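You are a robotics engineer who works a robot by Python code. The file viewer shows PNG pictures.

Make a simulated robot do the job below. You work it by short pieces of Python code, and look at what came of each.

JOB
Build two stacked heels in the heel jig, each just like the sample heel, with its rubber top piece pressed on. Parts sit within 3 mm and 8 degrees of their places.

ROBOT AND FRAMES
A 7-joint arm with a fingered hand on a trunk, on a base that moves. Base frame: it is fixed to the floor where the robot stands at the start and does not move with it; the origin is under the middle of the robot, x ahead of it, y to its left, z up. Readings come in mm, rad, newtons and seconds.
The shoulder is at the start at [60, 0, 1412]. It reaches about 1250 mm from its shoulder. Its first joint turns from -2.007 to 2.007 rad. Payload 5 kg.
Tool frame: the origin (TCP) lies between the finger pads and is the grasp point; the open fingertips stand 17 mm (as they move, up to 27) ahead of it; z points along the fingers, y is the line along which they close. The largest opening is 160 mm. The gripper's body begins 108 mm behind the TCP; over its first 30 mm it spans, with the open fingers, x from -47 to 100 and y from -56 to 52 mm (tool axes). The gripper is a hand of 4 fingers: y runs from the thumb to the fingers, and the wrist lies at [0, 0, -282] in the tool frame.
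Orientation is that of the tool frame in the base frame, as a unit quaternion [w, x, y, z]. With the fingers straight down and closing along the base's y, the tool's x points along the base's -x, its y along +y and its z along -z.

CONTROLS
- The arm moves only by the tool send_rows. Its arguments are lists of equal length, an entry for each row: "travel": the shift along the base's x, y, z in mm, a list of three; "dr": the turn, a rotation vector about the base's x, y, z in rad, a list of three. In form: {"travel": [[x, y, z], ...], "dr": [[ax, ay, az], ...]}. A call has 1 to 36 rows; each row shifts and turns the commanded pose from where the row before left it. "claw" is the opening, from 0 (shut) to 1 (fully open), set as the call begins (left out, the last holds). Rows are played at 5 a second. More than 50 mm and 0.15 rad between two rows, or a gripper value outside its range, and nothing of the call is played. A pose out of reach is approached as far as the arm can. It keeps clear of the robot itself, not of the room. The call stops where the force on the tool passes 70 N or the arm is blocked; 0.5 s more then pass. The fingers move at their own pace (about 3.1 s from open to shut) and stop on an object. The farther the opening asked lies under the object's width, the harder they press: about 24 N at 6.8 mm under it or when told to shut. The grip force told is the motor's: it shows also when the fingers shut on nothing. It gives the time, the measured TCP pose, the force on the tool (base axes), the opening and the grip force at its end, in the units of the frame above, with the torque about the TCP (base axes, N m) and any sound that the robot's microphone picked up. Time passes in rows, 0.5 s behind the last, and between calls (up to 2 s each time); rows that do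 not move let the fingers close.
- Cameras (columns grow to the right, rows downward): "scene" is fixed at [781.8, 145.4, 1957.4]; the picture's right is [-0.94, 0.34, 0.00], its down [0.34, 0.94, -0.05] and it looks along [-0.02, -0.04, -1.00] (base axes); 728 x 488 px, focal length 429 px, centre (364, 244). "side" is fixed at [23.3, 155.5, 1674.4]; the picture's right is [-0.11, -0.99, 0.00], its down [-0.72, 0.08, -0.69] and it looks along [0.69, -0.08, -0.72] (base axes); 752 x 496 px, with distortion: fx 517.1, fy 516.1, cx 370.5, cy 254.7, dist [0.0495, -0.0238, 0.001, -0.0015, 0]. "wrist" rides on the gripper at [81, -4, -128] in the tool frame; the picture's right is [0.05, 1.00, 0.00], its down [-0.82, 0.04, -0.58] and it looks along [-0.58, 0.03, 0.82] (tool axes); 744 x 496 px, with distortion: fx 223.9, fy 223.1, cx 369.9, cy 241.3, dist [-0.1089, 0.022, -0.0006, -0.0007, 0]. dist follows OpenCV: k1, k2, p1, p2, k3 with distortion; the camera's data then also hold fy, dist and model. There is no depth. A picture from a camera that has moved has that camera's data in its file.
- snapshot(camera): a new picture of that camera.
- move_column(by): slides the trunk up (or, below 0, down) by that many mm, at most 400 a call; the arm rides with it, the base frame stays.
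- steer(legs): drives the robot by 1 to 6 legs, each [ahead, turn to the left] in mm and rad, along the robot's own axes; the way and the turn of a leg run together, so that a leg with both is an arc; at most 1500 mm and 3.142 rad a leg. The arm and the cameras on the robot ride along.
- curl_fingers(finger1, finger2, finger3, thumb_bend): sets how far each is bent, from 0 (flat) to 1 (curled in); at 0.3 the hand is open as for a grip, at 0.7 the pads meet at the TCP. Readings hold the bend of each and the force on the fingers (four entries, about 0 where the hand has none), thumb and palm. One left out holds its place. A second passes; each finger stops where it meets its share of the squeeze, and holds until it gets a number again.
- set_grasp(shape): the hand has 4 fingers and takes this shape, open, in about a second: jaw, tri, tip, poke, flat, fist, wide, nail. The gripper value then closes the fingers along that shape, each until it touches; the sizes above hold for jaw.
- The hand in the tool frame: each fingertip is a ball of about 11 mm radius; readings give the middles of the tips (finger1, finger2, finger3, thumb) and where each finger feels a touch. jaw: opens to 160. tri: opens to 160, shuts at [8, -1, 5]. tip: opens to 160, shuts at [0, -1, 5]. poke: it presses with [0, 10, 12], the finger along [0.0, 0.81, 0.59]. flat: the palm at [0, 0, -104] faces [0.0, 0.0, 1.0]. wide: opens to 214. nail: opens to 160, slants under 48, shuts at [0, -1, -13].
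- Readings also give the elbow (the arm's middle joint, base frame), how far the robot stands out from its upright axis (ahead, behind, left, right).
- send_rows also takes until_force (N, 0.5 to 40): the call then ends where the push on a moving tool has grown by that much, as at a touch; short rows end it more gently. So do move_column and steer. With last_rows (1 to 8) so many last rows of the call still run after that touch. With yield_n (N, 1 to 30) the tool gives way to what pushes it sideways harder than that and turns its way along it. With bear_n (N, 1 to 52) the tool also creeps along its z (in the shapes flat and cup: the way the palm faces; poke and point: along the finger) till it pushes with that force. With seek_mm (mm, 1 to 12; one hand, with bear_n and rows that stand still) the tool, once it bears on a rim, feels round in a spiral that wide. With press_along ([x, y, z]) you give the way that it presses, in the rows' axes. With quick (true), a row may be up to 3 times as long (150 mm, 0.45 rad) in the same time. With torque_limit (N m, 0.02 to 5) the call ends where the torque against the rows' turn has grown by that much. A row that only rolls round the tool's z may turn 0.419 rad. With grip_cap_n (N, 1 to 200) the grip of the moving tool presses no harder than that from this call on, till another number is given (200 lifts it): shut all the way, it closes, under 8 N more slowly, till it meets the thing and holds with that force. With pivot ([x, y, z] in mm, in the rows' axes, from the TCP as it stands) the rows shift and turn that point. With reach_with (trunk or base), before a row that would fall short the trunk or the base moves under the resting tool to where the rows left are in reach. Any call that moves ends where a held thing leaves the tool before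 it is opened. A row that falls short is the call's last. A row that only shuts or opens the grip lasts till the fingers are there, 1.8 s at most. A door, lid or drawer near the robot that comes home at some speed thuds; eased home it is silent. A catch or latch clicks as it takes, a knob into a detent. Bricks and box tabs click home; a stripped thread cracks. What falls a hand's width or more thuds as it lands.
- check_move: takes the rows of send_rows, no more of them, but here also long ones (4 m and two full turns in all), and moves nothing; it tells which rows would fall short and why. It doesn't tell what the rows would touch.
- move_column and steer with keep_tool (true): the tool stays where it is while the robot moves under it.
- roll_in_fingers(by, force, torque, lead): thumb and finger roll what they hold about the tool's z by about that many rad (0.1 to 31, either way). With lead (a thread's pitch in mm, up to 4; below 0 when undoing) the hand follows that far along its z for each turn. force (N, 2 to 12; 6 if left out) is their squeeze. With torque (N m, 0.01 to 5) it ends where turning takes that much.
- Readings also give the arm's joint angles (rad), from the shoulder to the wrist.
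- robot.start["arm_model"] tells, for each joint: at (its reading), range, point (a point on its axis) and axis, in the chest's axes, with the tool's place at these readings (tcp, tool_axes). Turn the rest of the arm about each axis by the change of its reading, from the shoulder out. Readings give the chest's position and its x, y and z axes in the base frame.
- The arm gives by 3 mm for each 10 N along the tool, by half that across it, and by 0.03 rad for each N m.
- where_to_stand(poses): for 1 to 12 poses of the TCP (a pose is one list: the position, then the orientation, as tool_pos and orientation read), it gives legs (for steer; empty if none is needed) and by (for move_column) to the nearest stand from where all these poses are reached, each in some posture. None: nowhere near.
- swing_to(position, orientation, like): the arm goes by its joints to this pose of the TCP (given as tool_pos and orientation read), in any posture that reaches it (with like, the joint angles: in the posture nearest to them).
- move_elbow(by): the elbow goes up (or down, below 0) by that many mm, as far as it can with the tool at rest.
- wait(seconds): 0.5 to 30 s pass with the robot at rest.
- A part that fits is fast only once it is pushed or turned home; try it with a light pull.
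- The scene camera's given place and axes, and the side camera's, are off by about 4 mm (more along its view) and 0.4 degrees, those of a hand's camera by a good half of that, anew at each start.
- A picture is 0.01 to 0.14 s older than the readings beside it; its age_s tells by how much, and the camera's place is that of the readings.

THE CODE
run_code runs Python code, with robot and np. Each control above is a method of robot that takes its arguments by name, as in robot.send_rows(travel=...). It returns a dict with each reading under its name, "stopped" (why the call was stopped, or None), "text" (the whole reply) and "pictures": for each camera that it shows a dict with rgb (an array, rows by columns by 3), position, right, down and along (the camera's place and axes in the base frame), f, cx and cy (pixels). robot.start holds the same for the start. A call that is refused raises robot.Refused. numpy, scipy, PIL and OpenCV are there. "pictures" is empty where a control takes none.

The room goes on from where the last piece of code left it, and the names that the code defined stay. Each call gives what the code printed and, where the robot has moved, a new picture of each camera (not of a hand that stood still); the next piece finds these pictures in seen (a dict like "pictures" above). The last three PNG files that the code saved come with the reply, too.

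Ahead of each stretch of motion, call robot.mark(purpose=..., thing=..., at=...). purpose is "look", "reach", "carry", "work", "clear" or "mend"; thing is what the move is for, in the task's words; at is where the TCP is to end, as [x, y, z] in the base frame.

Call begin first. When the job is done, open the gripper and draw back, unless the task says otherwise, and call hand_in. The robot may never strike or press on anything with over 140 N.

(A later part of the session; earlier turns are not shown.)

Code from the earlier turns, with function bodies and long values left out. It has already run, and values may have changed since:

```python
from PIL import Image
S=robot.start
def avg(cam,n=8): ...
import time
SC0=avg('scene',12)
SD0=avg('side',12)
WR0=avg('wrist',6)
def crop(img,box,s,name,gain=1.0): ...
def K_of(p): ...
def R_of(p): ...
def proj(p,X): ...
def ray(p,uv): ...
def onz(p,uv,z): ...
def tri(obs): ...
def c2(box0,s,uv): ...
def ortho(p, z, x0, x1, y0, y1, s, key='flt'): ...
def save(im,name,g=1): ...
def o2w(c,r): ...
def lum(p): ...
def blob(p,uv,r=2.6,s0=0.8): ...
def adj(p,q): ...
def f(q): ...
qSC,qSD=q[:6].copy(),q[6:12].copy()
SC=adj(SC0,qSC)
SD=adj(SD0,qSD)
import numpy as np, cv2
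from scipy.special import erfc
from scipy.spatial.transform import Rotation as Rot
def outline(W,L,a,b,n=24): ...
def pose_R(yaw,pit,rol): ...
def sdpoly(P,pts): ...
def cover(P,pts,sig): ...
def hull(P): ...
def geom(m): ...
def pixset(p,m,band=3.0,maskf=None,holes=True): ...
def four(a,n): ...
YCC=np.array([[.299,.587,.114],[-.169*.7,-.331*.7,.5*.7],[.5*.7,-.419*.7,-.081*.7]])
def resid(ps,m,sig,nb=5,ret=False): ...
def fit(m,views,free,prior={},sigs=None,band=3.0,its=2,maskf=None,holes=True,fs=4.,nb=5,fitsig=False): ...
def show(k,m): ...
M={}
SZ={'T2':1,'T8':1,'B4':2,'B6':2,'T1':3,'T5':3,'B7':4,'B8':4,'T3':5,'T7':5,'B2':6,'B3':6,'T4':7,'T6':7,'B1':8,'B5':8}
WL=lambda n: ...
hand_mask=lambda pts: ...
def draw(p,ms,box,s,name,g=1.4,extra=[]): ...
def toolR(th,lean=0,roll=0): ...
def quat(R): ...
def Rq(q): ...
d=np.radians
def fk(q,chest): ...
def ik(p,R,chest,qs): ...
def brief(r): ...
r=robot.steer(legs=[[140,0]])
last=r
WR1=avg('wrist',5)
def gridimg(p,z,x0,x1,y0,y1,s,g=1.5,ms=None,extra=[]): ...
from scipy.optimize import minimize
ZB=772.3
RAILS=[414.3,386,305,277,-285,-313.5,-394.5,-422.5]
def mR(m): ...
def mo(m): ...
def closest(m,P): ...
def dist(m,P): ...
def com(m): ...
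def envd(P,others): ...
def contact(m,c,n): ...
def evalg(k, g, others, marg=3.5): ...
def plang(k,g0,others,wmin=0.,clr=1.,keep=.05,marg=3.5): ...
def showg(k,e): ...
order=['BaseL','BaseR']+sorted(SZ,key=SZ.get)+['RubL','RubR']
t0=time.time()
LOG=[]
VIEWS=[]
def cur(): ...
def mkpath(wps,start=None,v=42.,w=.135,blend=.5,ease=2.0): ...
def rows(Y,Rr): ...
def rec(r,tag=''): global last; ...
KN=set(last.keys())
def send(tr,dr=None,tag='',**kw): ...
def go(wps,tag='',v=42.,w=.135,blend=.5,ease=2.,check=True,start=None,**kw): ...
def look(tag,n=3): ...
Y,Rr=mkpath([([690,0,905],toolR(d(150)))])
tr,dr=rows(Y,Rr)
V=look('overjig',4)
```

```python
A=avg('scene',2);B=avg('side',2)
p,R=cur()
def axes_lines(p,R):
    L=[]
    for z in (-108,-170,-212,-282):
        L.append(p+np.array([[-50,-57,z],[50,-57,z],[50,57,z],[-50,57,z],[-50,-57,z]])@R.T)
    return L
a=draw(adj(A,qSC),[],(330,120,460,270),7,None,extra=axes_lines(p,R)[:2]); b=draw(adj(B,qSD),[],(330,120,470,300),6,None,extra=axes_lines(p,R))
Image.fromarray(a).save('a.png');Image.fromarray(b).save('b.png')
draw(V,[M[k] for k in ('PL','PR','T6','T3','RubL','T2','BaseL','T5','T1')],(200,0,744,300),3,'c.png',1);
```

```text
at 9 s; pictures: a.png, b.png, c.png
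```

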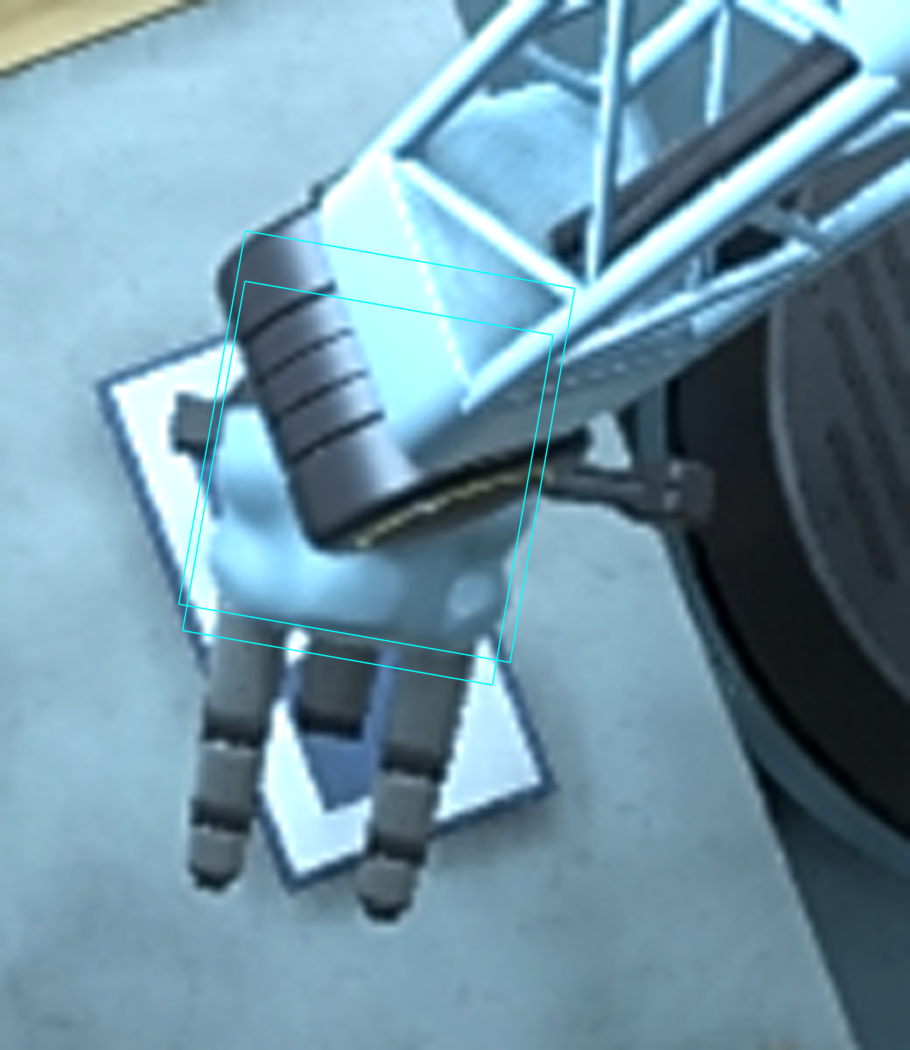

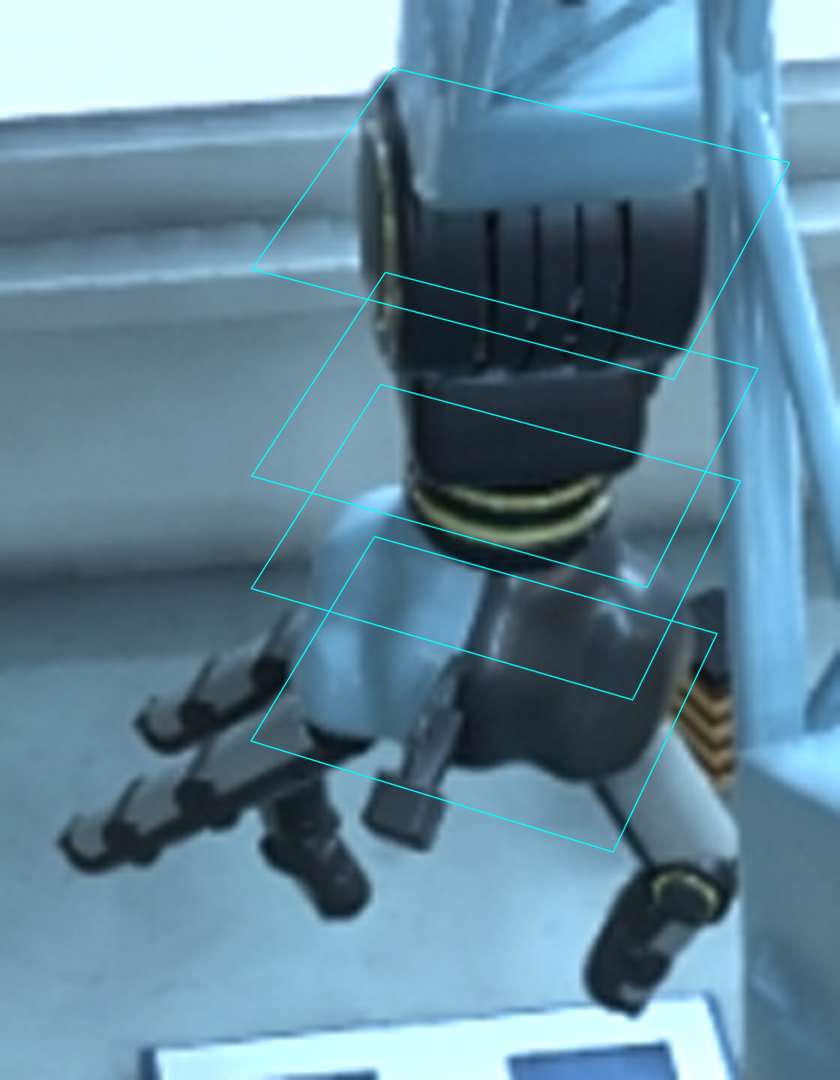

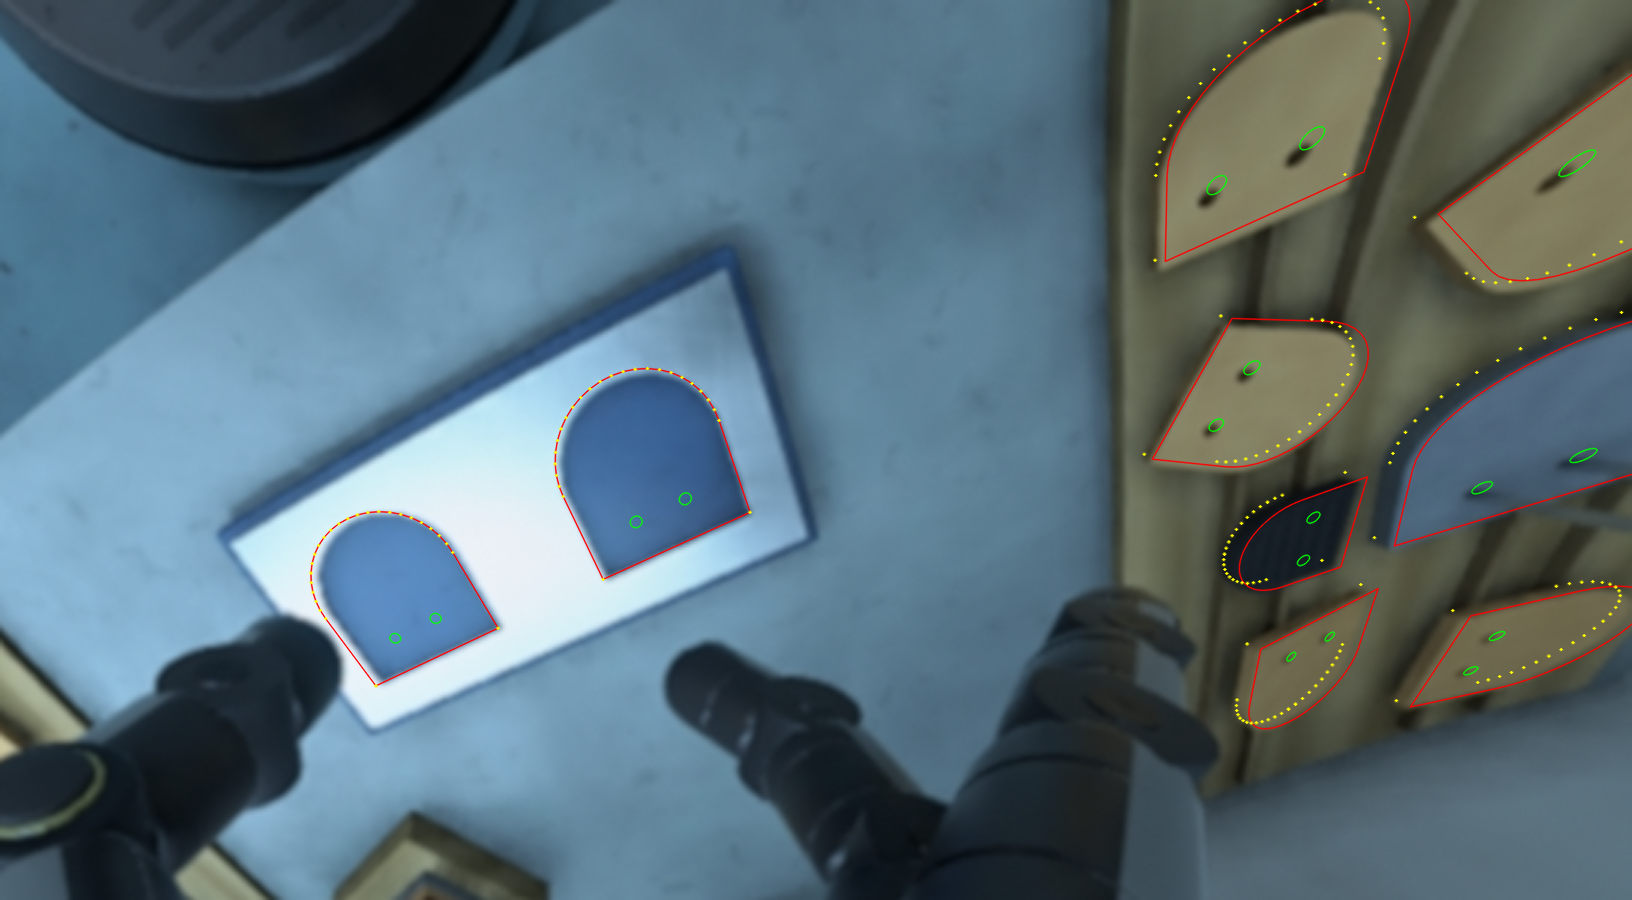

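```python
TM=np.array([-.1,-1.4,5.0])
def gpose(k,e,th,lean=0.,zdir=None):
    # th: rough yaw of the tool's x; lean: about the pinch line from square-on to the part
    yv=toolR(d(th))[:,1]; n=e['n']*np.sign(e['n']@yv)
    z=-mR(M[k])[:,2] if zdir is None else np.array(zdir,float); z=z-n*(z@n); z/=np.linalg.norm(z)
    Rp=np.c_[np.cross(n,z),n,z]@Rot.from_euler('Y',d(lean)).as_matrix()
    R=Rp@Rot.from_euler('X',-np.arctan2(2.0,e['gap']+23)).as_matrix()
    return e['c']-R@TM,R
left=list(order)
def others(k): return [a for a in left if a!=k]
e=plang('BaseL',[10,0,3,0,0],others('BaseL'),3.5); showg('BaseL',e)
gp,gR=gpose('BaseL',e,99); print(gp,gR)
up=-gR[:,2]
go([(gp+up*95,gR),(gp+up*40,gR)],'hover BaseL',check=False,blend=.7)
V=look('BaseL',4)
draw(V,[M[k] for k in left],(100,0,644,330),3,'a.png',1.2);
```

```text
BaseL cost 1.8 uvw [10.3  0.4  3.1] dir [3. 0.] ang [17. 17.] w [3.1 3.1] off 1 gap 66.1 az -171 {'T5': 1.0}
[828.59 366.42 793.82] [[-0.16  0.99  0.  ]
 [ 0.97  0.16  0.16]
 [ 0.16  0.03 -0.99]]
[hover BaseL] t=12.2 stop=None pos=[828.6, 358.6, 834.4] F=[0.5, -0.6, -0.2] gap=75.5 grip=0.0 f2=[ 0.1 47.6  5.9] th=[ -0.6 -51.    3.8] ff=[0.1, 0.0, 0.0, 0.1, 0.1, 0.0] q=[-0.53  0.89 -0.09  1.68  0.44  0.54 -0.05] {"joints allow a turn about the tool's z of": [3.491, -4.014]}
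   err [ 0.2 -1.2  1.1] [-0.11  0.33 -0.33]
at 12 s; pictures: scene, wrist, side, a.png
```

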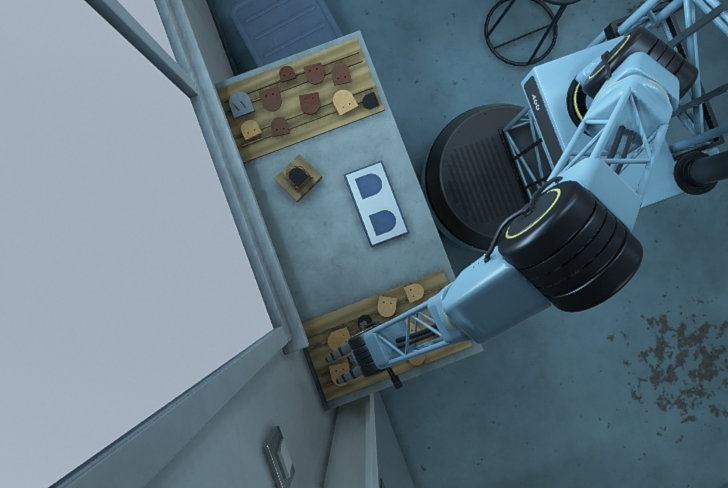

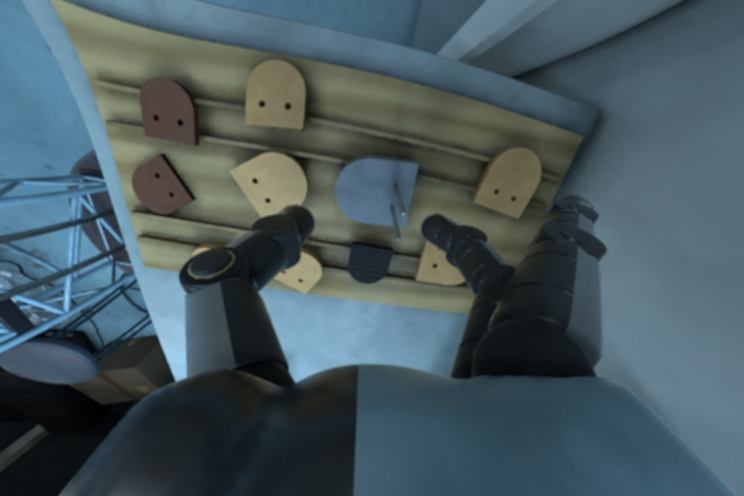

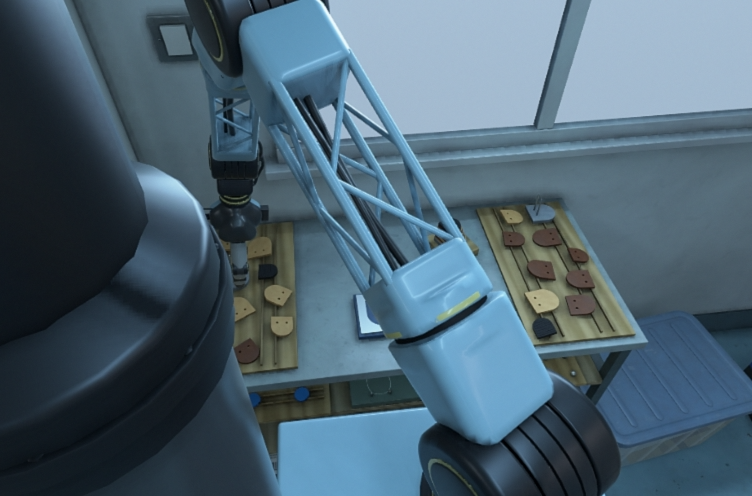

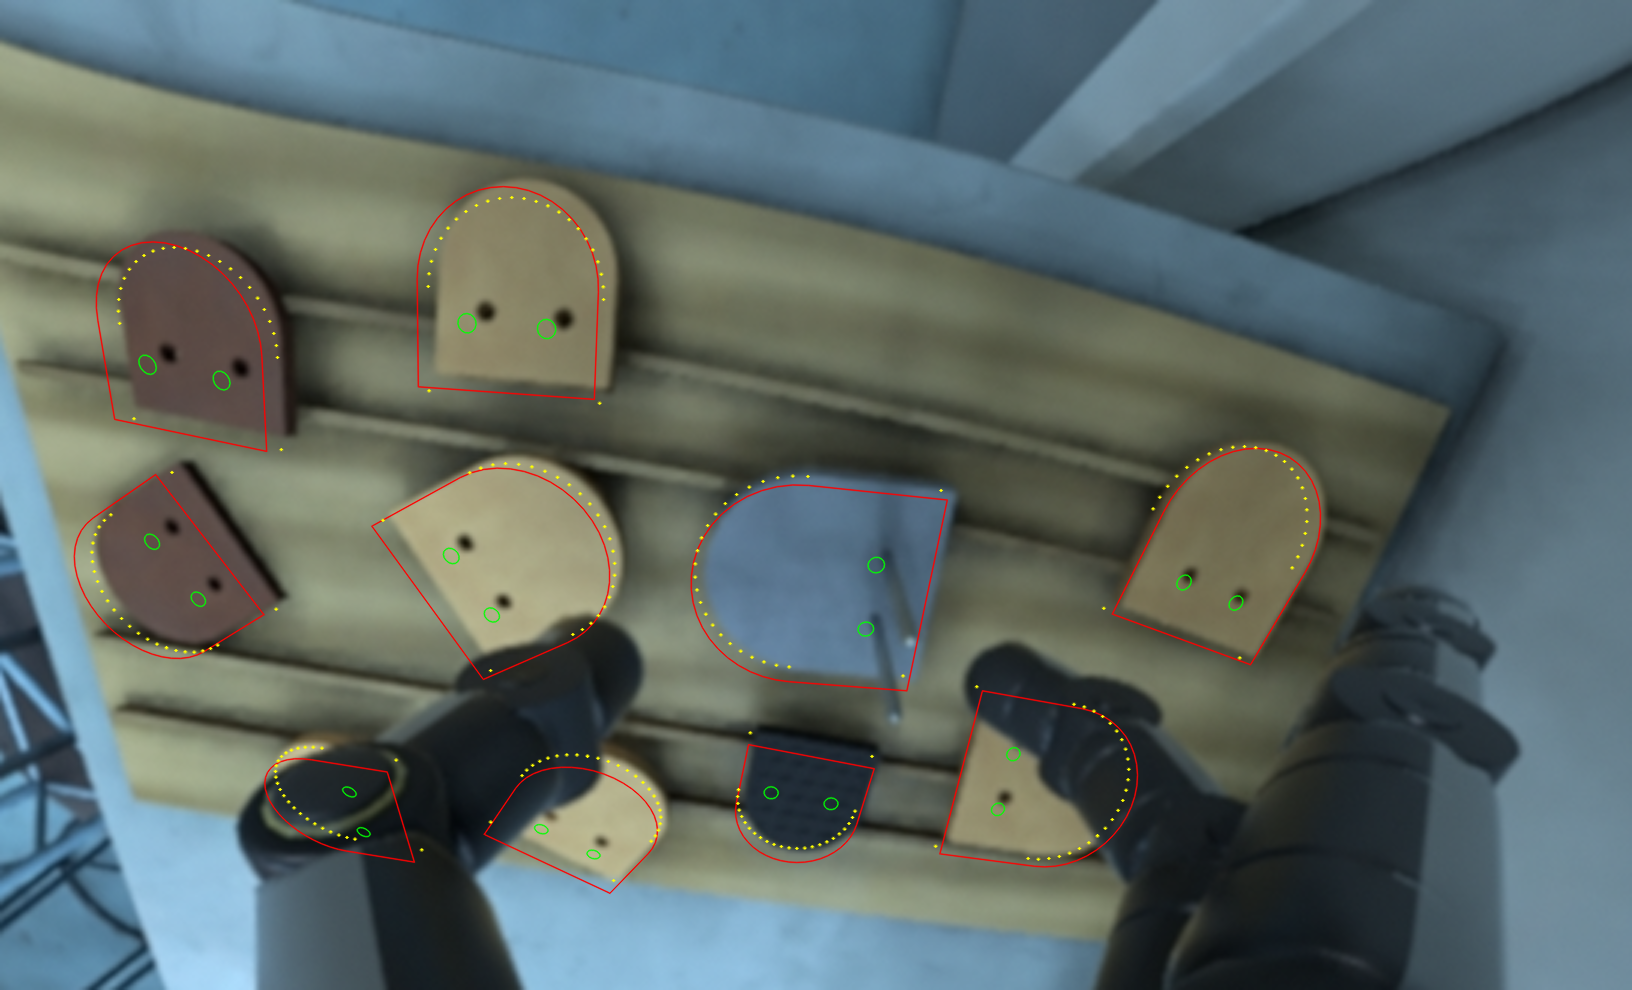

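```python
def wadj(p,q):
    r=dict(p); R=R_of(p); r['position']=np.array(p['position'])+R.T@q[:3]
    r['right'],r['down'],r['along']=Rot.from_rotvec(q[3:6]).as_matrix()@R; return r
def handmask(p,grow=2.5):
    im=np.zeros((496,744),np.uint8); tips=p.get('tips',np.array([[30,124,-14],[0,90.5,6],[-30,124,-14],[0,-92.8,4]]))
    pc=wadj(p,qW); px=lambda X:proj(pc,p['tp']+p['tR']@np.array(X,float))[0]
    def cap(a,ra,b,rb):
        for s in np.linspace(0,1,40): cv2.circle(im,tuple(np.round(np.array(a)*(1-s)+np.array(b)*s).astype(int).tolist()),int(round(ra*(1-s)+rb*s+grow)),1,-1)
    t=px(tips[3]); f=px(tips[1])
    cap(t,17,t+[-22,16],23); cap(t+[-22,16],23,(max(212,t[0]-80),266),33); cap((max(212,t[0]-80),266),33,(240,375),55)
    cap(f,16,f+[26,15],21); cap(f+[26,15],21,(min(490,f[0]+62),280),28); cap((min(490,f[0]+62),280),28,(480,375),30)
    cap((572,215),25,(540,350),68); cap((580,245),28,(580,245),28)
    im[362:]=1
    if 'extra_mask' in p: im|=p['extra_mask']
    return im
def mfun(im): return lambda pts: im[pts[:,1].astype(int),pts[:,0].astype(int)]==0
def keyp(m):
    R=mR(m); r=m['W']/2; c=m['L']-m['a']-r
    return mo(m)+np.array([[-m['a'],-r,0],[-m['a'],r,0],[c+r*.7,r*.7,0],[c+r*.7,-r*.7,0]])@R.T
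def visfrac(p,m,mask):
    X=geom(m)[0]; X=np.r_[X,np.linspace(X[-1],X[0],8)]
    if (((X-p['position'])@np.array(p['along']))/np.linalg.norm(X-p['position'],axis=1)).min()<.5: return 0
    uv=proj(p,X); ok=(uv[:,0]>5)&(uv[:,0]<738)&(uv[:,1]>5)&(uv[:,1]<490)
    if not ok.all(): return 0
    return (mask[uv[:,1].astype(int),uv[:,0].astype(int)]==0).mean()
PSE=['x','y','z','yaw','pit','rol']
def single(p,k,sig,mask=None,m=None):
    m=dict(m or M[k]); mf=[mfun(mask)] if mask is not None else None
    hol=k[0] in 'TB' and k[:4]!='Base'
    if k[0]=='P':
        return fit(m,[p],['x','y','yaw','W','L'],sigs=[sig],its=3,holes=False,maskf=mf)
    m=fit(m,[p],['x','y','yaw'],sigs=[sig*1.5],band=5*sig+1,its=2,holes=hol,maskf=mf)
    return fit(m,[p],PSE,sigs=[sig],band=2+1.5*sig,its=2,holes=hol,maskf=mf,prior={'pit':(None,.03),'rol':(None,.03),'z':(None,4)})
qW=np.zeros(6); OBS=[]
t0=time.time()
for k in M:
    for nm,p,sg in (('SC',SC,.4),('SD',SD,.5)):
        if k=='B8' and nm=='SD': continue
        m=dict(M[k]); hol=k[0] in 'TB' and k[:4]!='Base'
        m=fit(m,[p],['x','y','yaw'],sigs=[sg],its=1,holes=hol)
        OBS.append((nm,k,proj(p,keyp(m)),.2))
WR0['tp'],WR0['tR']=np.array(S['tool_pos']),Rq(S['orientation']); WR0['tag']='start'; VIEWS.append(WR0)
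def addview(V,ks=None,pr=True):
    mask=handmask(V); p=wadj(V,qW)
    if 'dq' in V: p=adj(p,V['dq'])
    for k in (ks or left+['PL','PR']):
        if visfrac(p,M[k],mask)<.9: continue
        if np.linalg.norm(mo(M[k])-p['position'])>520: continue
        if (p['position']-mo(M[k]))[2]/np.linalg.norm(p['position']-mo(M[k]))<.55: continue
        m=single(p,k,1.05,mask); OBS.append((V['tag'],k,proj(p,keyp(m)),.25))
        if pr: print(V['tag'],k,(mo(m)-mo(M[k])).round(1),np.degrees([m[a]-M[k][a] for a in PSE[3:]]).round(1),round(m['rms'],1),round(m['W'],1),round(m['L'],1))
for V in VIEWS: addview(V)
print(time.time()-t0)
def BA(sp=.5,sr=.002,pr=True):
    global qSC,qSD,qW,SC,SD
    ks=sorted({o[1] for o in OBS}); vs=[V for V in VIEWS if any(o[0]==V['tag'] for o in OBS)]
    x0=np.r_[qSC,qSD,qW,np.concatenate([V.get('dq',np.zeros(6)) for V in vs]),np.concatenate([[M[k][a] for a in PSE] for k in ks])]
    nv=len(vs); o2=18+6*nv; vi={V['tag']:i for i,V in enumerate(vs)}
    def unpack(x):
        C={'SC':adj(SC0,x[:6]),'SD':adj(SD0,x[6:12])}
        for i,V in enumerate(vs): C[V['tag']]=adj(wadj(V,x[12:18]),x[18+6*i:24+6*i])
        return C,{k:dict(M[k],**dict(zip(PSE,x[o2+6*i:o2+6*i+6]))) for i,k in enumerate(ks)}
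    pw=np.r_[[3,3,4,.005,.005,.005]*2,[2,2,2.5,.004,.004,.004],[sp,sp,sp,sr,sr,sr]*nv]
    def f(x):
        C,MM=unpack(x); KP={k:keyp(m) for k,m in MM.items()}
        return np.concatenate([((proj(C[c],KP[k])-uv)/s).ravel() for c,k,uv,s in OBS]+[x[:o2]/pw]+[[MM[k]['pit']/.003,MM[k]['rol']/.003] if k[0]=='P' else [0,0] for k in ks])
    from scipy.sparse import lil_matrix
    J=lil_matrix((8*len(OBS)+o2+2*len(ks),len(x0)),dtype=int)
    for j,(c,k,uv,s) in enumerate(OBS):
        rr=slice(8*j,8*j+8); i=ks.index(k); J[rr,o2+6*i:o2+6*i+6]=1
        if c=='SC': J[rr,:6]=1
        elif c=='SD': J[rr,6:12]=1
        else: J[rr,12:18]=1; J[rr,18+6*vi[c]:24+6*vi[c]]=1
    n=8*len(OBS)
    for i in range(o2): J[n+i,i]=1
    for i in range(len(ks)): J[n+o2+2*i:n+o2+2*i+2,o2+6*i:o2+6*i+6]=1
    from scipy.optimize._numdiff import approx_derivative,group_columns
    J=J.tocsc(); gr=group_columns(J); x=x0.copy()
    for it in range(8):
        r=f(x); Jx=approx_derivative(f,x,method='2-point',abs_step=1e-5,sparsity=(J,gr)).toarray()
        w=np.ones(len(r)); w[:n]=1/np.sqrt(1+(r[:n]/1.5)**2) if it>1 else 1
        Hs=(Jx*w[:,None]**2).T@Jx; x-=np.linalg.solve(Hs,Jx.T@(r*w*w))
    C,MM=unpack(x); qSC,qSD,qW=x[:6],x[6:12],x[12:18]; SC,SD=C['SC'],C['SD']; r=f(x); sd=np.sqrt(np.diag(np.linalg.inv(Hs)))
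    for i,V in enumerate(vs): V['dq']=x[18+6*i:24+6*i]
    sc=np.array([1,1,1,1e3,1e3,1e3])
    if pr:
        print('qSC',qSC*sc,'qSD',qSD*sc); print('qW',qW*sc,'+-',sd[12:18]*sc)
        for V in vs: print('  ',V['tag'],V['dq']*sc,'rms',np.std(np.concatenate([r[8*j:8*j+8]*o[3] for j,o in enumerate(OBS) if o[0]==V['tag']])).round(2))
        print('bad',[(o[0],o[1],round(float(np.abs(r[8*j:8*j+8]).max()*o[3]),1)) for j,o in enumerate(OBS) if np.abs(r[8*j:8*j+8]).max()*o[3]>.7])
    for k in ks: M[k].update({a:MM[k][a] for a in PSE})
BA()
for k in M: show(k,M[k])
V=[v for v in VIEWS if v['tag']=='BaseL'][0]
def wc(V): 
    p=wadj(V,qW); return adj(p,V['dq']) if 'dq' in V else p
V2=wc(V); V2['flt']=V['flt']*(1+.6*handmask(V)[...,None])
draw(V2,[M[k] for k in left],(100,0,644,400),3,'a.png',1.2);
```

```text
start2 T8 [ 4.1 -1.3  0.1] [-0.6 -1.2  0.9] 3.3 58.3 64.3
start2 B4 [11.6 -1.8 -8.5] [-0.8 -0.   0.4] 1.7 56.1 61.6
start2 B6 [ 4.4 -1.4 -0.3] [ 0.4 -0.1  1.2] 2.7 56.1 61.6
start2 B7 [ 6.3 -1.6 -5. ] [-1.4 -0.7 -0.7] 3.8 51.7 56.3
start2 B8 [ 6.  -1.  -5.1] [ 0.5 -0.8  2.3] 2.3 51.7 56.3
start2 B3 [ 13.9  -0.2 -10. ] [-3.4 -1.7  5.4] 3.4 47.3 50.9
start2 B5 [ 6.4 -2.1 -3.9] [ 0.  -1.2  0.5] 2.3 42.9 45.6
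start2 RubR [ 4.5 -1.   0.9] [-0.7  0.9 -6.2] 3.3 40.7 42.6
overjig T3 [ 3.5  0.9 -3.3] [ 0.2 -0.4  0.5] 3.8 49.5 53.6
overjig RubL [ 6.5  5.4 -7.4] [-0.7  0.9 -0.9] 2.3 40.7 42.6
overjig RubR [ 1.9  3.2 -1.9] [-1.   2.2  0.8] 5.3 40.7 42.6
overjig PL [1.1 0.7 0. ] [0.1 0.  0. ] 2.8 60.5 67.6
overjig PR [0.9 2.1 0. ] [-0.2  0.   0. ] 2.7 60.6 67.4
BaseL BaseL [ 3.6  2.3 -6.5] [-0.7 -2.5  2.3] 3.5 60.2 67
BaseL T1 [ 2.6  2.1 -2.5] [-0.4  0.2 -0.7] 2.5 53.9 59.0
BaseL B2 [-0.9  2.7 -8.8] [-1.3 -0.3  1. ] 3.1 47.3 50.9
BaseL T4 [ 4.1  3.2 -1. ] [-1.6  2.4 -3.1] 4.0 45.1 48.2
BaseL B1 [ 3.5  3.7 -3. ] [ 0.7  1.  -0.1] 3.7 42.9 45.6
BaseL RubL [ 2.   3.1 -4.1] [ 1.8 -2.1 -0.3] 5.2 40.7 42.6
start T8 [ 7.  -1.1 -5.7] [-1.2 -0.4  2.9] 3.4 58.3 64.3
start B7 [ 8.5 -3.3 -7.4] [-0.9 -0.3 -1.2] 3.7 51.7 56.3
start B8 [ 7.4 -2.2 -6.8] [-1.2 -0.5  4.4] 2.9 51.7 56.3
start RubR [ 5.  -0.8 -4. ] [-2.7 -0.1 -3.9] 2.6 40.7 42.6
9.787984371185303
qSC [ 1.47  3.33  3.42 -1.25 -5.42 -0.09] qSD [ 2.86 -1.39 -6.13 -1.58  0.11 -4.14]
qW [ 0.94  1.74 -0.11 -1.88 -1.62  5.59] +- [1.02 1.2  1.65 2.32 1.57 1.95]
   start2 [-0.34  0.04 -0.12  0.56  1.88  0.19] rms 0.23
   overjig [ 0.21  0.02  0.01 -0.79 -0.97 -1.59] rms 0.22
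   BaseL [-0.13 -0.16  0.19 -0.65  0.89  1.49] rms 0.35
   start [ 0.14  0.05 -0.04  0.36  0.26  1.46] rms 0.22
bad [('start2', 'B3', 0.8), ('start2', 'RubR', 0.8), ('overjig', 'RubL', 0.9), ('BaseL', 'BaseL', 1.1), ('BaseL', 'B2', 0.7), ('BaseL', 'T4', 0.8), ('BaseL', 'RubL', 0.8), ('start', 'RubR', 0.7)]
T1 x=950.0 y=394.3 z=782.1 W=53.9 L=59.0 a=16.0 t=6.0 yaw=83.6 pit=-0.5 rol=-0.2 e=1.00 rms=2.4 [0.4 0.5]
T2 x=908.5 y=318.8 z=780.8 W=58.3 L=64.3 a=16.0 t=6.0 yaw=0.4 pit=-0.4 rol=-10.7 e=1.00 rms=2.2 [0.4 0.5]
T3 x=766.6 y=267.3 z=779.3 W=49.5 L=53.6 a=16.0 t=6.0 yaw=63.0 pit=-11.3 rol=5.6 e=1.00 rms=3.3 [0.4 0.5]
T4 x=742.5 y=423.0 z=781.0 W=45.1 L=48.2 a=16.0 t=6.0 yaw=94.6 pit=10.7 rol=0.9 e=1.00 rms=2.9 [0.4 0.5]
T5 x=733.7 y=352.4 z=777.8 W=53.9 L=59.0 a=16.0 t=6.0 yaw=34.2 pit=-3.9 rol=5.1 e=1.00 rms=3.4 [0.4 0.5]
T6 x=692.7 y=265.0 z=779.4 W=45.1 L=48.2 a=16.0 t=6.0 yaw=-178.5 pit=1.3 rol=-11.7 e=1.00 rms=3.0 [0.4 0.5]
B1 x=656.7 y=398.7 z=781.7 W=42.9 L=45.6 a=16.0 t=6.0 yaw=88.0 pit=-0.3 rol=0.1 e=1.00 rms=2.1 [0.4 0.5]
B2 x=639.0 y=340.6 z=774.3 W=47.3 L=50.9 a=16.0 t=6.0 yaw=-144.4 pit=-0.6 rol=1.3 e=1.00 rms=2.8 [0.4 0.5]
T7 x=961.1 y=-308.2 z=782.4 W=49.5 L=53.6 a=16.0 t=6.0 yaw=-82.0 pit=12.0 rol=2.0 e=1.00 rms=2.9 [0.4 0.5]
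B3 x=883.4 y=-287.6 z=781.8 W=47.3 L=50.9 a=16.0 t=6.0 yaw=-98.9 pit=-0.0 rol=1.5 e=1.00 rms=3.9 [0.4 0.5]
B4 x=879.2 y=-390.1 z=781.3 W=56.1 L=61.6 a=16.0 t=6.0 yaw=86.1 pit=8.5 rol=-0.0 e=1.00 rms=4.4 [0.4 0.5]
B5 x=813.7 y=-427.2 z=780.7 W=42.9 L=45.6 a=16.0 t=6.0 yaw=-93.3 pit=11.9 rol=-1.0 e=1.00 rms=4.2 [0.4 0.5]
B6 x=778.0 y=-342.5 z=777.3 W=56.1 L=61.6 a=16.0 t=6.0 yaw=80.0 pit=-8.5 rol=1.8 e=1.00 rms=3.8 [0.4 0.5]
B7 x=739.4 y=-414.9 z=781.1 W=51.7 L=56.3 a=16.0 t=6.0 yaw=85.6 pit=-0.8 rol=-0.9 e=1.00 rms=5.6 [0.4 0.5]
T8 x=686.7 y=-287.0 z=781.3 W=58.3 L=64.3 a=16.0 t=6.0 yaw=-81.2 pit=-0.4 rol=0.4 e=1.00 rms=4.9 [0.4 0.5]
B8 x=672.5 y=-368.8 z=777.4 W=51.7 L=56.3 a=16.0 t=6.0 yaw=-97.1 pit=-9.7 rol=3.1 e=1.00 rms=3.9 [0.4 0.5]
BaseL x=848.4 y=371.6 z=782.6 W=60.2 L=67.0 a=16.0 t=9.0 yaw=-174.0 pit=-0.4 rol=-9.1 e=1.00 rms=3.1 [0.4 0.5]
BaseR x=963.1 y=-375.8 z=785.6 W=60.2 L=67.0 a=16.0 t=9.0 yaw=-88.8 pit=-0.1 rol=0.2 e=1.00 rms=3.8 [0.4 0.5]
RubL x=841.8 y=302.6 z=783.4 W=40.7 L=42.6 a=16.0 t=8.0 yaw=-90.4 pit=0.5 rol=-0.8 e=1.00 rms=2.6 [0.4 0.5]
RubR x=615.7 y=-276.8 z=781.3 W=40.7 L=42.6 a=16.0 t=8.0 yaw=4.7 pit=-0.3 rol=-16.2 e=1.00 rms=3.7 [0.4 0.5]
PL x=716.7 y=54.2 z=777.6 W=61.5 L=68.2 a=16.0 t=0.0 yaw=-179.1 pit=0.0 rol=-0.0 e=1.00 rms=2.7 [0.4 0.5]
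PR x=718.4 y=-55.2 z=777.6 W=61.6 L=68.3 a=16.0 t=0.0 yaw=-179.1 pit=0.0 rol=-0.0 e=1.00 rms=2.9 [0.4 0.5]
at 12 s; pictures: a.png
```

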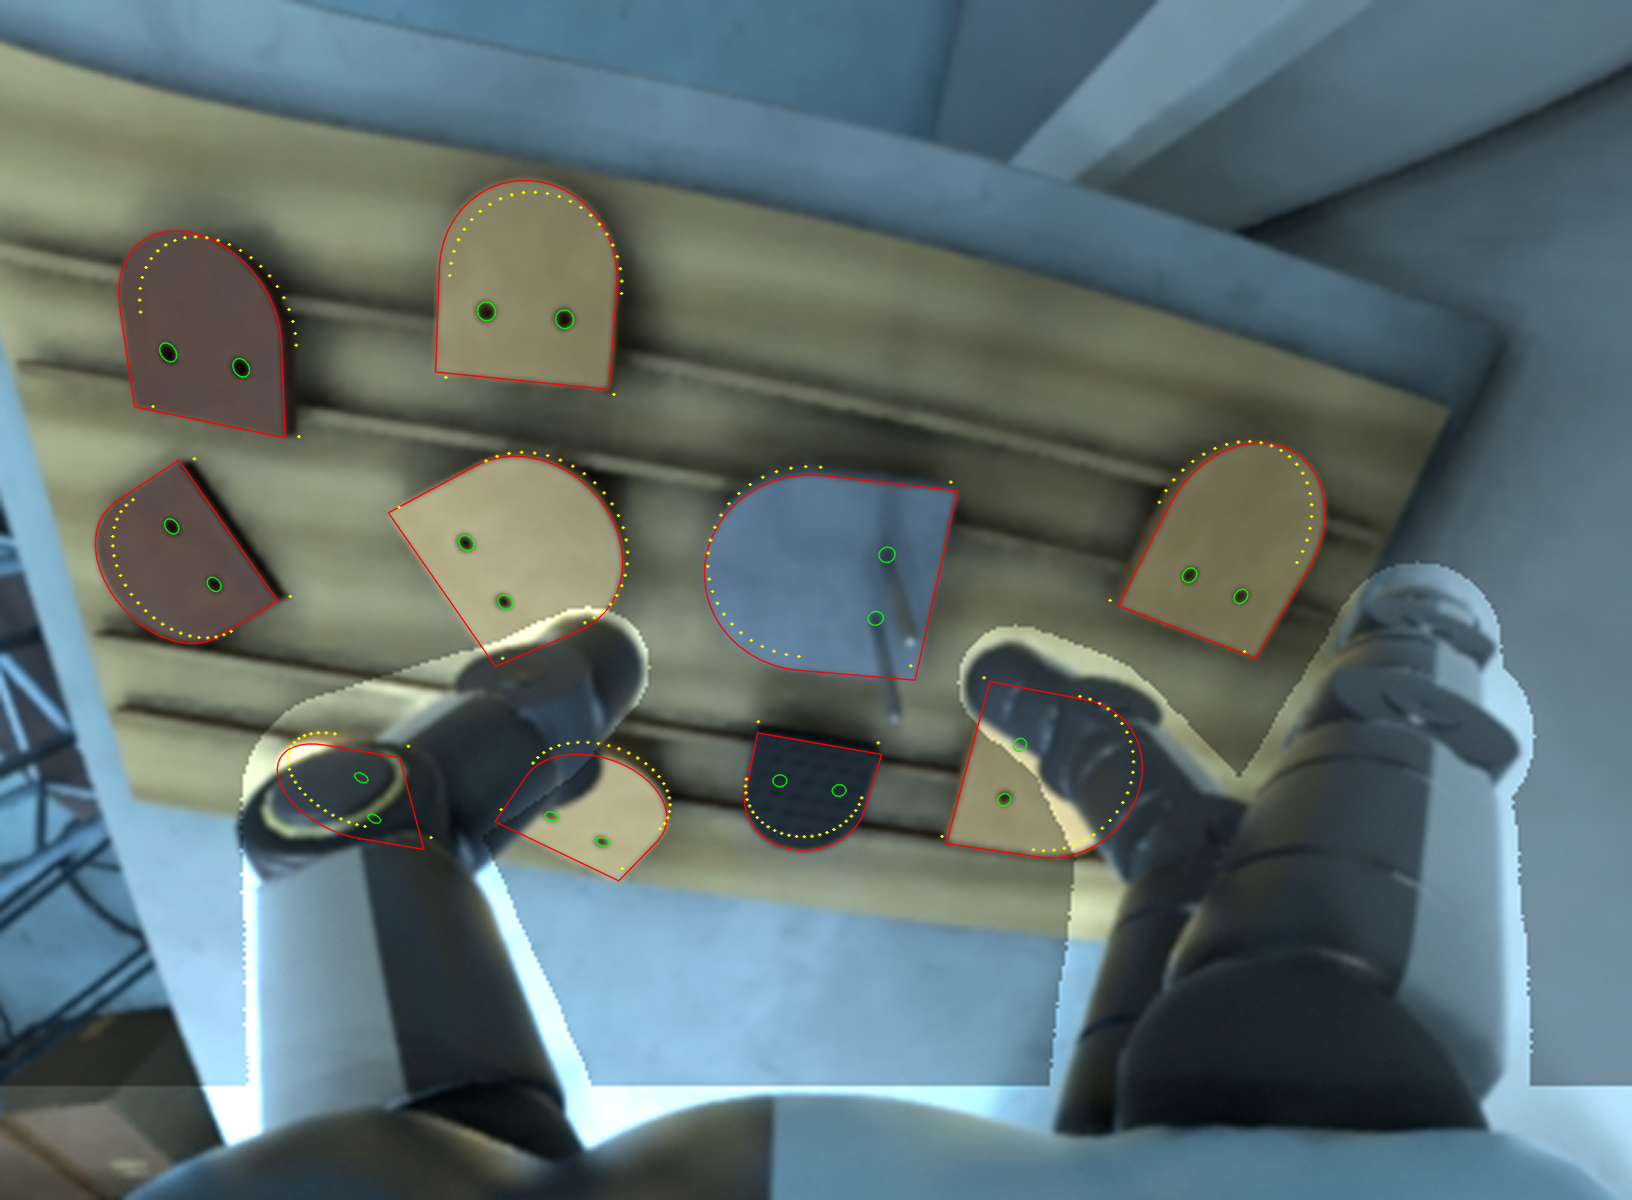

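```python
GAM=2.2
def resid(ps,m,sig,nb=5,ret=False):
    p=ps['p'];pts=ps['pts']
    if 'Y' not in ps:
        v=np.clip(ps['val'],1,255); ref=100.
        ps['Y']=(ref*(v/ref)**GAM/GAM)@YCC.T; ps['w']=(np.clip(v@YCC[0],35,255)/ref)**(1-GAM)
    top,bot,hs,R,o=geom(m); T=proj(p,top); Hh=hull(np.r_[T,proj(p,bot)])
    ct,dt=cover(T,pts,sig); cs,ds=cover(Hh,pts,sig); cs=np.maximum(cs,ct)
    cols=[(1-cs)[:,None]*four(ps['ang'],nb),((1-cs)*np.clip(ds,0,None)/3)[:,None]*four(ps['ang'],1),ct[:,None]*np.c_[np.ones(len(pts)),ps['d']]]
    reg=[1e-3]+[3e-2]*(2*nb)+[1e-2]*3+[1e-4]*3
    sd=(cs-ct); cols[2]=cols[2]+0.4*sd[:,None]*np.c_[np.ones(len(pts)),ps['d']]
    cols.append(sd[:,None]*four(ps['ang'],1)); reg+=[.3,.5,.5]
    if ps['holes']:
        th=np.linspace(0,2*np.pi,13)[:-1]; rh=m.get('rh',2.2)/np.cos(np.pi/12)**.6
        for h in hs:
            Pp=proj(p,h+rh*(np.outer(np.cos(th),R[:,0])+np.outer(np.sin(th),R[:,1]))); uv=Pp.mean(0)
            rp=np.linalg.norm(Pp-uv,axis=1).mean(); e=pts-uv
            if rp<2*sig:
                C=np.cov(Pp.T,bias=True)/2+np.eye(2)*sig**2
                cols.append(np.exp(-.5*np.sum(e@np.linalg.inv(C)*e,1))[:,None])
            else: cols.append(0.5*erfc((sdpoly(Pp,pts)[0].max(1)+sig*sig/(2*rp))/(1.41421*sig))[:,None])
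            reg.append(1e-3)
    w=ps['w'][:,None]; A=np.concatenate(cols,1)*w; Y=ps['Y']*w
    reg=np.array(reg)
    co=np.linalg.solve(A.T@A+np.diag(reg**2),A.T@Y)
    r=A@co-Y
    return np.r_[r.ravel(),(reg[:,None]*co).ravel()]
V=[v for v in VIEWS if v['tag']=='BaseL'][0]; mk=handmask(V)
for GAM in (1.0,2.2):
    for k in ('T1','T4','B1','B2','RubL','BaseL'):
        m=dict(M[k],rh=2.2); hol=k[:3] not in('Rub','Bas')
        m=fit(m,[wc(V)],['x','y','yaw','W','L']+(['a','rh'] if hol else []),sigs=[1.1],band=4,maskf=[mfun(mk)],holes=hol,fitsig=True)
        print(GAM,k,[round(m[a]-M[k][a],2) for a in('W','L','a')],round(m['rh'],2),round(m['rms'],2),np.round(m['sigs'],2))
def ballc(p,c,r=11):
    v=c-p['position']; D=np.linalg.norm(v); v/=D; a=np.cross(v,[0,0,1.]); a/=np.linalg.norm(a); b=np.cross(v,a); th=np.linspace(0,6.284,40)
    return c-v*r*r/D+r*np.sqrt(1-(r/D)**2)*(np.outer(np.cos(th),a)+np.outer(np.sin(th),b))
V=[v for v in VIEWS if v['tag']=='overjig'][0]; pc=wadj(V,qW)
draw(pc,[],(250,180,490,280),6,'a.png',1.8,extra=[ballc(pc,V['tp']+V['tR']@V['tips'][i]) for i in (1,3)]);
```

```text
1.0 T1 [np.float64(0.02), np.float64(0.09), np.float64(0.06)] 2.33 2.58 [0.99]
1.0 T4 [np.float64(0.31), np.float64(0.73), np.float64(0.19)] 2.29 3.93 [1.1]
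1.0 B1 [np.float64(0.03), np.float64(-0.18), np.float64(-0.71)] 2.18 3.62 [1.01]
1.0 B2 [np.float64(-0.68), np.float64(-0.7), np.float64(-0.38)] 2.28 3.84 [0.89]
1.0 RubL [np.float64(-0.2), np.float64(0.64), 0] 2.2 5.47 [1.06]
1.0 BaseL [np.float64(0.36), np.float64(-0.57), 0] 2.2 3.52 [0.98]
2.2 T1 [np.float64(-0.42), np.float64(-0.28), np.float64(-0.16)] 2.65 2.31 [0.96]
2.2 T4 [np.float64(-0.17), np.float64(0.21), np.float64(-0.1)] 2.66 3.66 [0.98]
2.2 B1 [np.float64(-0.33), np.float64(-0.03), np.float64(-0.49)] 2.58 3.55 [0.95]
2.2 B2 [np.float64(-0.52), np.float64(-0.48), np.float64(-0.37)] 2.65 3.28 [0.87]
2.2 RubL [np.float64(0.16), np.float64(1.37), 0] 2.2 6.1 [1.1]
2.2 BaseL [np.float64(0.01), np.float64(-0.81), 0] 2.2 3.66 [0.95]
at 12 s; pictures: a.png
```

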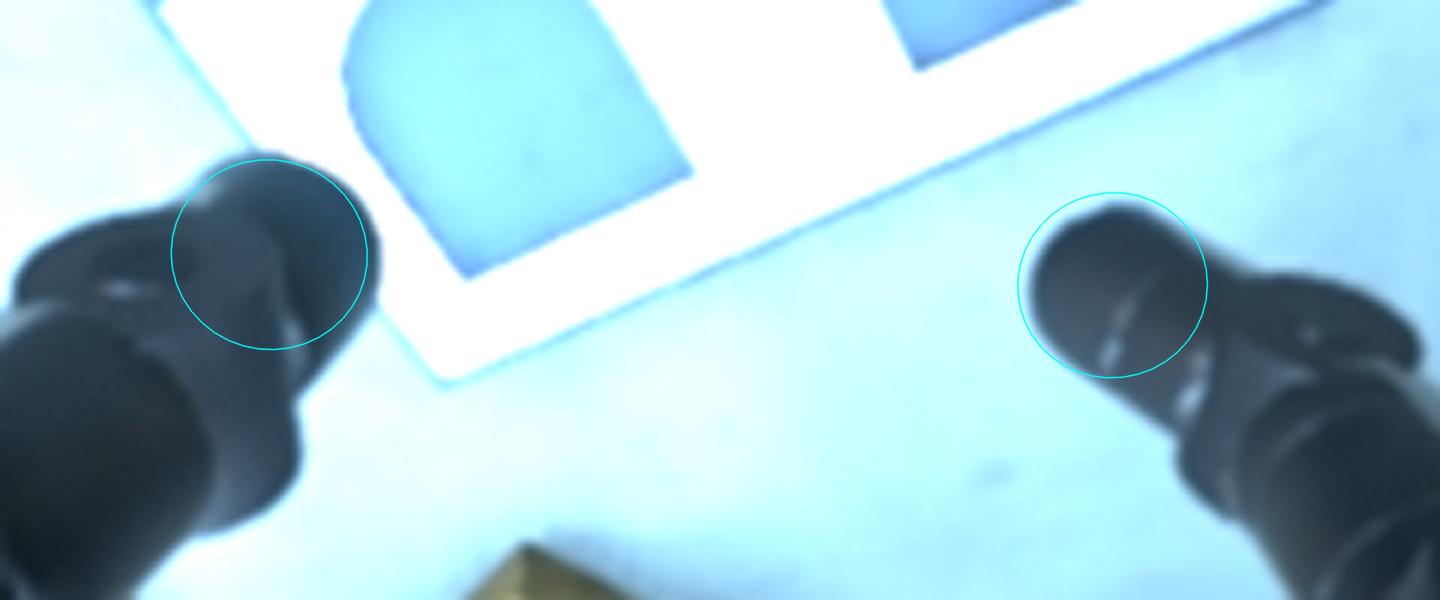

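```python
GAM=2.2
WL=lambda n:(60.15-2.2*n,66.75-2.68*n)
for k in M:
    M[k]['rh']=2.6; M[k]['a']=15.8
    if k in SZ: M[k]['W'],M[k]['L']=WL(SZ[k]); M[k]['t']=5.9
for k in ('BaseL','BaseR'): M[k].update(W=60.1,L=66.7)
for k in ('RubL','RubR'): M[k].update(W=40.5,L=42.7)
for k in ('PL','PR'): M[k].update(a=16.6,pit=0,rol=0)
def redo():
    global OBS
    OBS=[]
    for k in M:
        for nm,p,sg in (('SC',SC,.4),('SD',SD,.5)):
            if k=='B8' and nm=='SD': continue
            hol=k in SZ
            m=fit(dict(M[k]),[p],['x','y','yaw']+(['W','L'] if k[0]=='P' else []),sigs=[sg],its=1,holes=hol)
            OBS.append((nm,k,proj(p,keyp(m)),.2))
    for V in VIEWS: addview(V,pr=V['tag']!='start')
def single(p,k,sig,mask=None,m=None):
    m=dict(m or M[k]); mf=[mfun(mask)] if mask is not None else None; hol=k in SZ
    if k[0]=='P': return fit(m,[p],['x','y','yaw','W','L'],sigs=[sig],its=3,holes=False,maskf=mf)
    m=fit(m,[p],['x','y','yaw'],sigs=[sig*1.5],band=5*sig+1,its=2,holes=hol,maskf=mf)
    return fit(m,[p],PSE,sigs=[sig],band=2+1.5*sig,its=2,holes=hol,maskf=mf,prior={'pit':(None,.01),'rol':(None,.01),'z':(None,2)})
redo(); BA()
for k in M: show(k,M[k])
```

```text
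start2 T8 [ 0.2  0.1 -0.1] [-0.3 -0.7 -0.5] 3.3 57.9 64.1
start2 B4 [ 0.8  0.3 -0.9] [-0.3 -0.2 -0. ] 1.7 55.8 61.4
start2 B6 [-2.4 -0.6  3.8] [ 0.1 -1.2  0.6] 2.9 55.8 61.4
start2 B7 [-0.3 -0.1  0.8] [-0.7 -0.2  0.6] 3.8 51.3 56.0
start2 B8 [ 0.  -0.  -0.2] [ 0.5 -0.4 -0.1] 2.3 51.3 56.0
start2 B3 [-0.7 -0.3  0.8] [-1.6 -1.5  0.3] 3.4 46.9 50.7
start2 B5 [-2.4  0.2  3.5] [ 0.  -0.5 -0. ] 2.3 42.5 45.3
start2 RubR [-3.9 -3.5 15.5] [ 0.5  0.1 -4.2] 3.5 40.5 42.7
overjig T3 [ 0.1 -0.  -0. ] [0.3 0.3 0.6] 3.7 49.1 53.4
overjig RubL [-2.7 -2.9  2.8] [-0.9  1.8  1.3] 2.3 40.5 42.7
overjig RubR [-0.1 10.   8.2] [-1.   0.2  0.3] 5.5 40.5 42.7
overjig PL [-0. -0.  0.] [0.1 0.  0. ] 3.0 62.1 69.3
overjig PR [-0.1 -0.   0. ] [0. 0. 0.] 2.8 62.5 69.3
BaseL BaseL [ 0.6 -0.3 -1.9] [ 0.  -1.4  1.4] 3.6 60.1 66.7
BaseL T1 [-0. -0. -0.] [-0.  -0.   0.1] 2.3 53.5 58.7
BaseL B2 [0.  0.1 0. ] [-0.4  0.2 -0.9] 2.9 46.9 50.7
BaseL T4 [ 0.8 -0.2  2.7] [ 0.1  0.7 -2.1] 3.5 44.8 48.0
BaseL B1 [2.1 0.1 2.8] [ 0.6 -0.  -1. ] 3.5 42.5 45.3
BaseL RubL [-0.7  1.5  2.2] [ 1.8 -1.7  0.5] 6.0 40.5 42.7
qSC [ 1.44  3.4   2.47 -2.07 -5.58  0.16] qSD [ 5.37 -1.04 -5.66 -3.06  1.43 -3.92]
qW [ 0.51  2.47  0.19 -0.79 -2.19  5.99] +- [1.02 1.2  1.65 2.31 1.58 1.95]
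   start2 [-0.38  0.11 -0.24  0.63  1.87  0.47] rms 0.19
   overjig [ 0.12 -0.05  0.26 -0.66 -0.46 -1.68] rms 0.27
   BaseL [-0.15 -0.22  0.17 -1.2   0.85  1.36] rms 0.43
   start [ 0.22  0.09 -0.13  0.54  0.04  1.55] rms 0.2
bad [('start2', 'RubR', 0.9), ('overjig', 'RubR', 0.9), ('BaseL', 'RubL', 1.8)]
T1 x=949.8 y=393.1 z=782.1 W=53.5 L=58.7 a=15.8 t=5.9 yaw=83.6 pit=-0.4 rol=-0.2 e=1.00 rms=2.4 [0.4 0.5]
T2 x=908.4 y=317.8 z=781.3 W=57.9 L=64.1 a=15.8 t=5.9 yaw=0.5 pit=-0.3 rol=-11.0 e=1.00 rms=2.2 [0.4 0.5]
T3 x=766.8 y=266.2 z=780.1 W=49.1 L=53.4 a=15.8 t=5.9 yaw=63.1 pit=-11.1 rol=5.6 e=1.00 rms=3.3 [0.4 0.5]
T4 x=742.6 y=421.7 z=781.9 W=44.8 L=48.0 a=15.8 t=5.9 yaw=94.8 pit=11.3 rol=0.3 e=1.00 rms=2.9 [0.4 0.5]
T5 x=733.8 y=351.1 z=778.6 W=53.5 L=58.7 a=15.8 t=5.9 yaw=34.1 pit=-3.7 rol=5.1 e=1.00 rms=3.4 [0.4 0.5]
T6 x=693.1 y=263.9 z=780.1 W=44.8 L=48.0 a=15.8 t=5.9 yaw=-178.2 pit=1.0 rol=-11.2 e=1.00 rms=3.0 [0.4 0.5]
B1 x=657.0 y=397.4 z=782.3 W=42.5 L=45.3 a=15.8 t=5.9 yaw=88.0 pit=-1.0 rol=-0.2 e=1.00 rms=2.1 [0.4 0.5]
B2 x=639.4 y=339.5 z=775.0 W=46.9 L=50.7 a=15.8 t=5.9 yaw=-144.3 pit=-0.6 rol=1.3 e=1.00 rms=2.8 [0.4 0.5]
T7 x=960.9 y=-308.2 z=783.9 W=49.1 L=53.4 a=15.8 t=5.9 yaw=-81.9 pit=11.9 rol=1.9 e=1.00 rms=2.9 [0.4 0.5]
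B3 x=883.5 y=-287.6 z=783.4 W=46.9 L=50.7 a=15.8 t=5.9 yaw=-98.7 pit=0.1 rol=1.1 e=1.00 rms=3.9 [0.4 0.5]
B4 x=879.2 y=-389.8 z=783.2 W=55.8 L=61.4 a=15.8 t=5.9 yaw=86.3 pit=8.8 rol=0.3 e=1.00 rms=4.4 [0.4 0.5]
B5 x=814.1 y=-427.3 z=782.3 W=42.5 L=45.3 a=15.8 t=5.9 yaw=-93.5 pit=11.8 rol=-0.8 e=1.00 rms=4.2 [0.4 0.5]
B6 x=778.5 y=-342.8 z=778.7 W=55.8 L=61.4 a=15.8 t=5.9 yaw=79.6 pit=-8.8 rol=1.7 e=1.00 rms=3.8 [0.4 0.5]
B7 x=739.8 y=-415.0 z=782.8 W=51.3 L=56.0 a=15.8 t=5.9 yaw=85.3 pit=-1.2 rol=-0.5 e=1.00 rms=5.6 [0.4 0.5]
T8 x=687.3 y=-287.2 z=782.9 W=57.9 L=64.1 a=15.8 t=5.9 yaw=-81.1 pit=-0.2 rol=-0.1 e=1.00 rms=4.9 [0.4 0.5]
B8 x=673.1 y=-368.7 z=778.9 W=51.3 L=56.0 a=15.8 t=5.9 yaw=-96.8 pit=-9.7 rol=3.1 e=1.00 rms=3.9 [0.4 0.5]
BaseL x=848.6 y=370.4 z=782.6 W=60.1 L=66.7 a=15.8 t=9.0 yaw=-173.9 pit=-1.3 rol=-9.0 e=1.00 rms=3.1 [0.4 0.5]
BaseR x=963.1 y=-375.7 z=787.4 W=60.1 L=66.7 a=15.8 t=9.0 yaw=-88.8 pit=-0.5 rol=0.1 e=1.00 rms=3.8 [0.4 0.5]
RubL x=841.8 y=301.6 z=784.3 W=40.5 L=42.7 a=15.8 t=8.0 yaw=-90.8 pit=2.2 rol=-0.2 e=1.00 rms=2.6 [0.4 0.5]
RubR x=616.0 y=-276.9 z=782.9 W=40.5 L=42.7 a=15.8 t=8.0 yaw=4.5 pit=-1.4 rol=-17.1 e=1.00 rms=3.7 [0.4 0.5]
PL x=716.4 y=53.4 z=779.2 W=61.5 L=68.2 a=16.6 t=0.0 yaw=-179.1 pit=0.1 rol=-0.0 e=1.00 rms=2.7 [0.4 0.5]
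PR x=718.0 y=-55.6 z=779.4 W=61.6 L=68.3 a=16.6 t=0.0 yaw=-179.1 pit=0.1 rol=0.0 e=1.00 rms=2.9 [0.4 0.5]
at 12 s; pictures: none, as the robot has not moved
```

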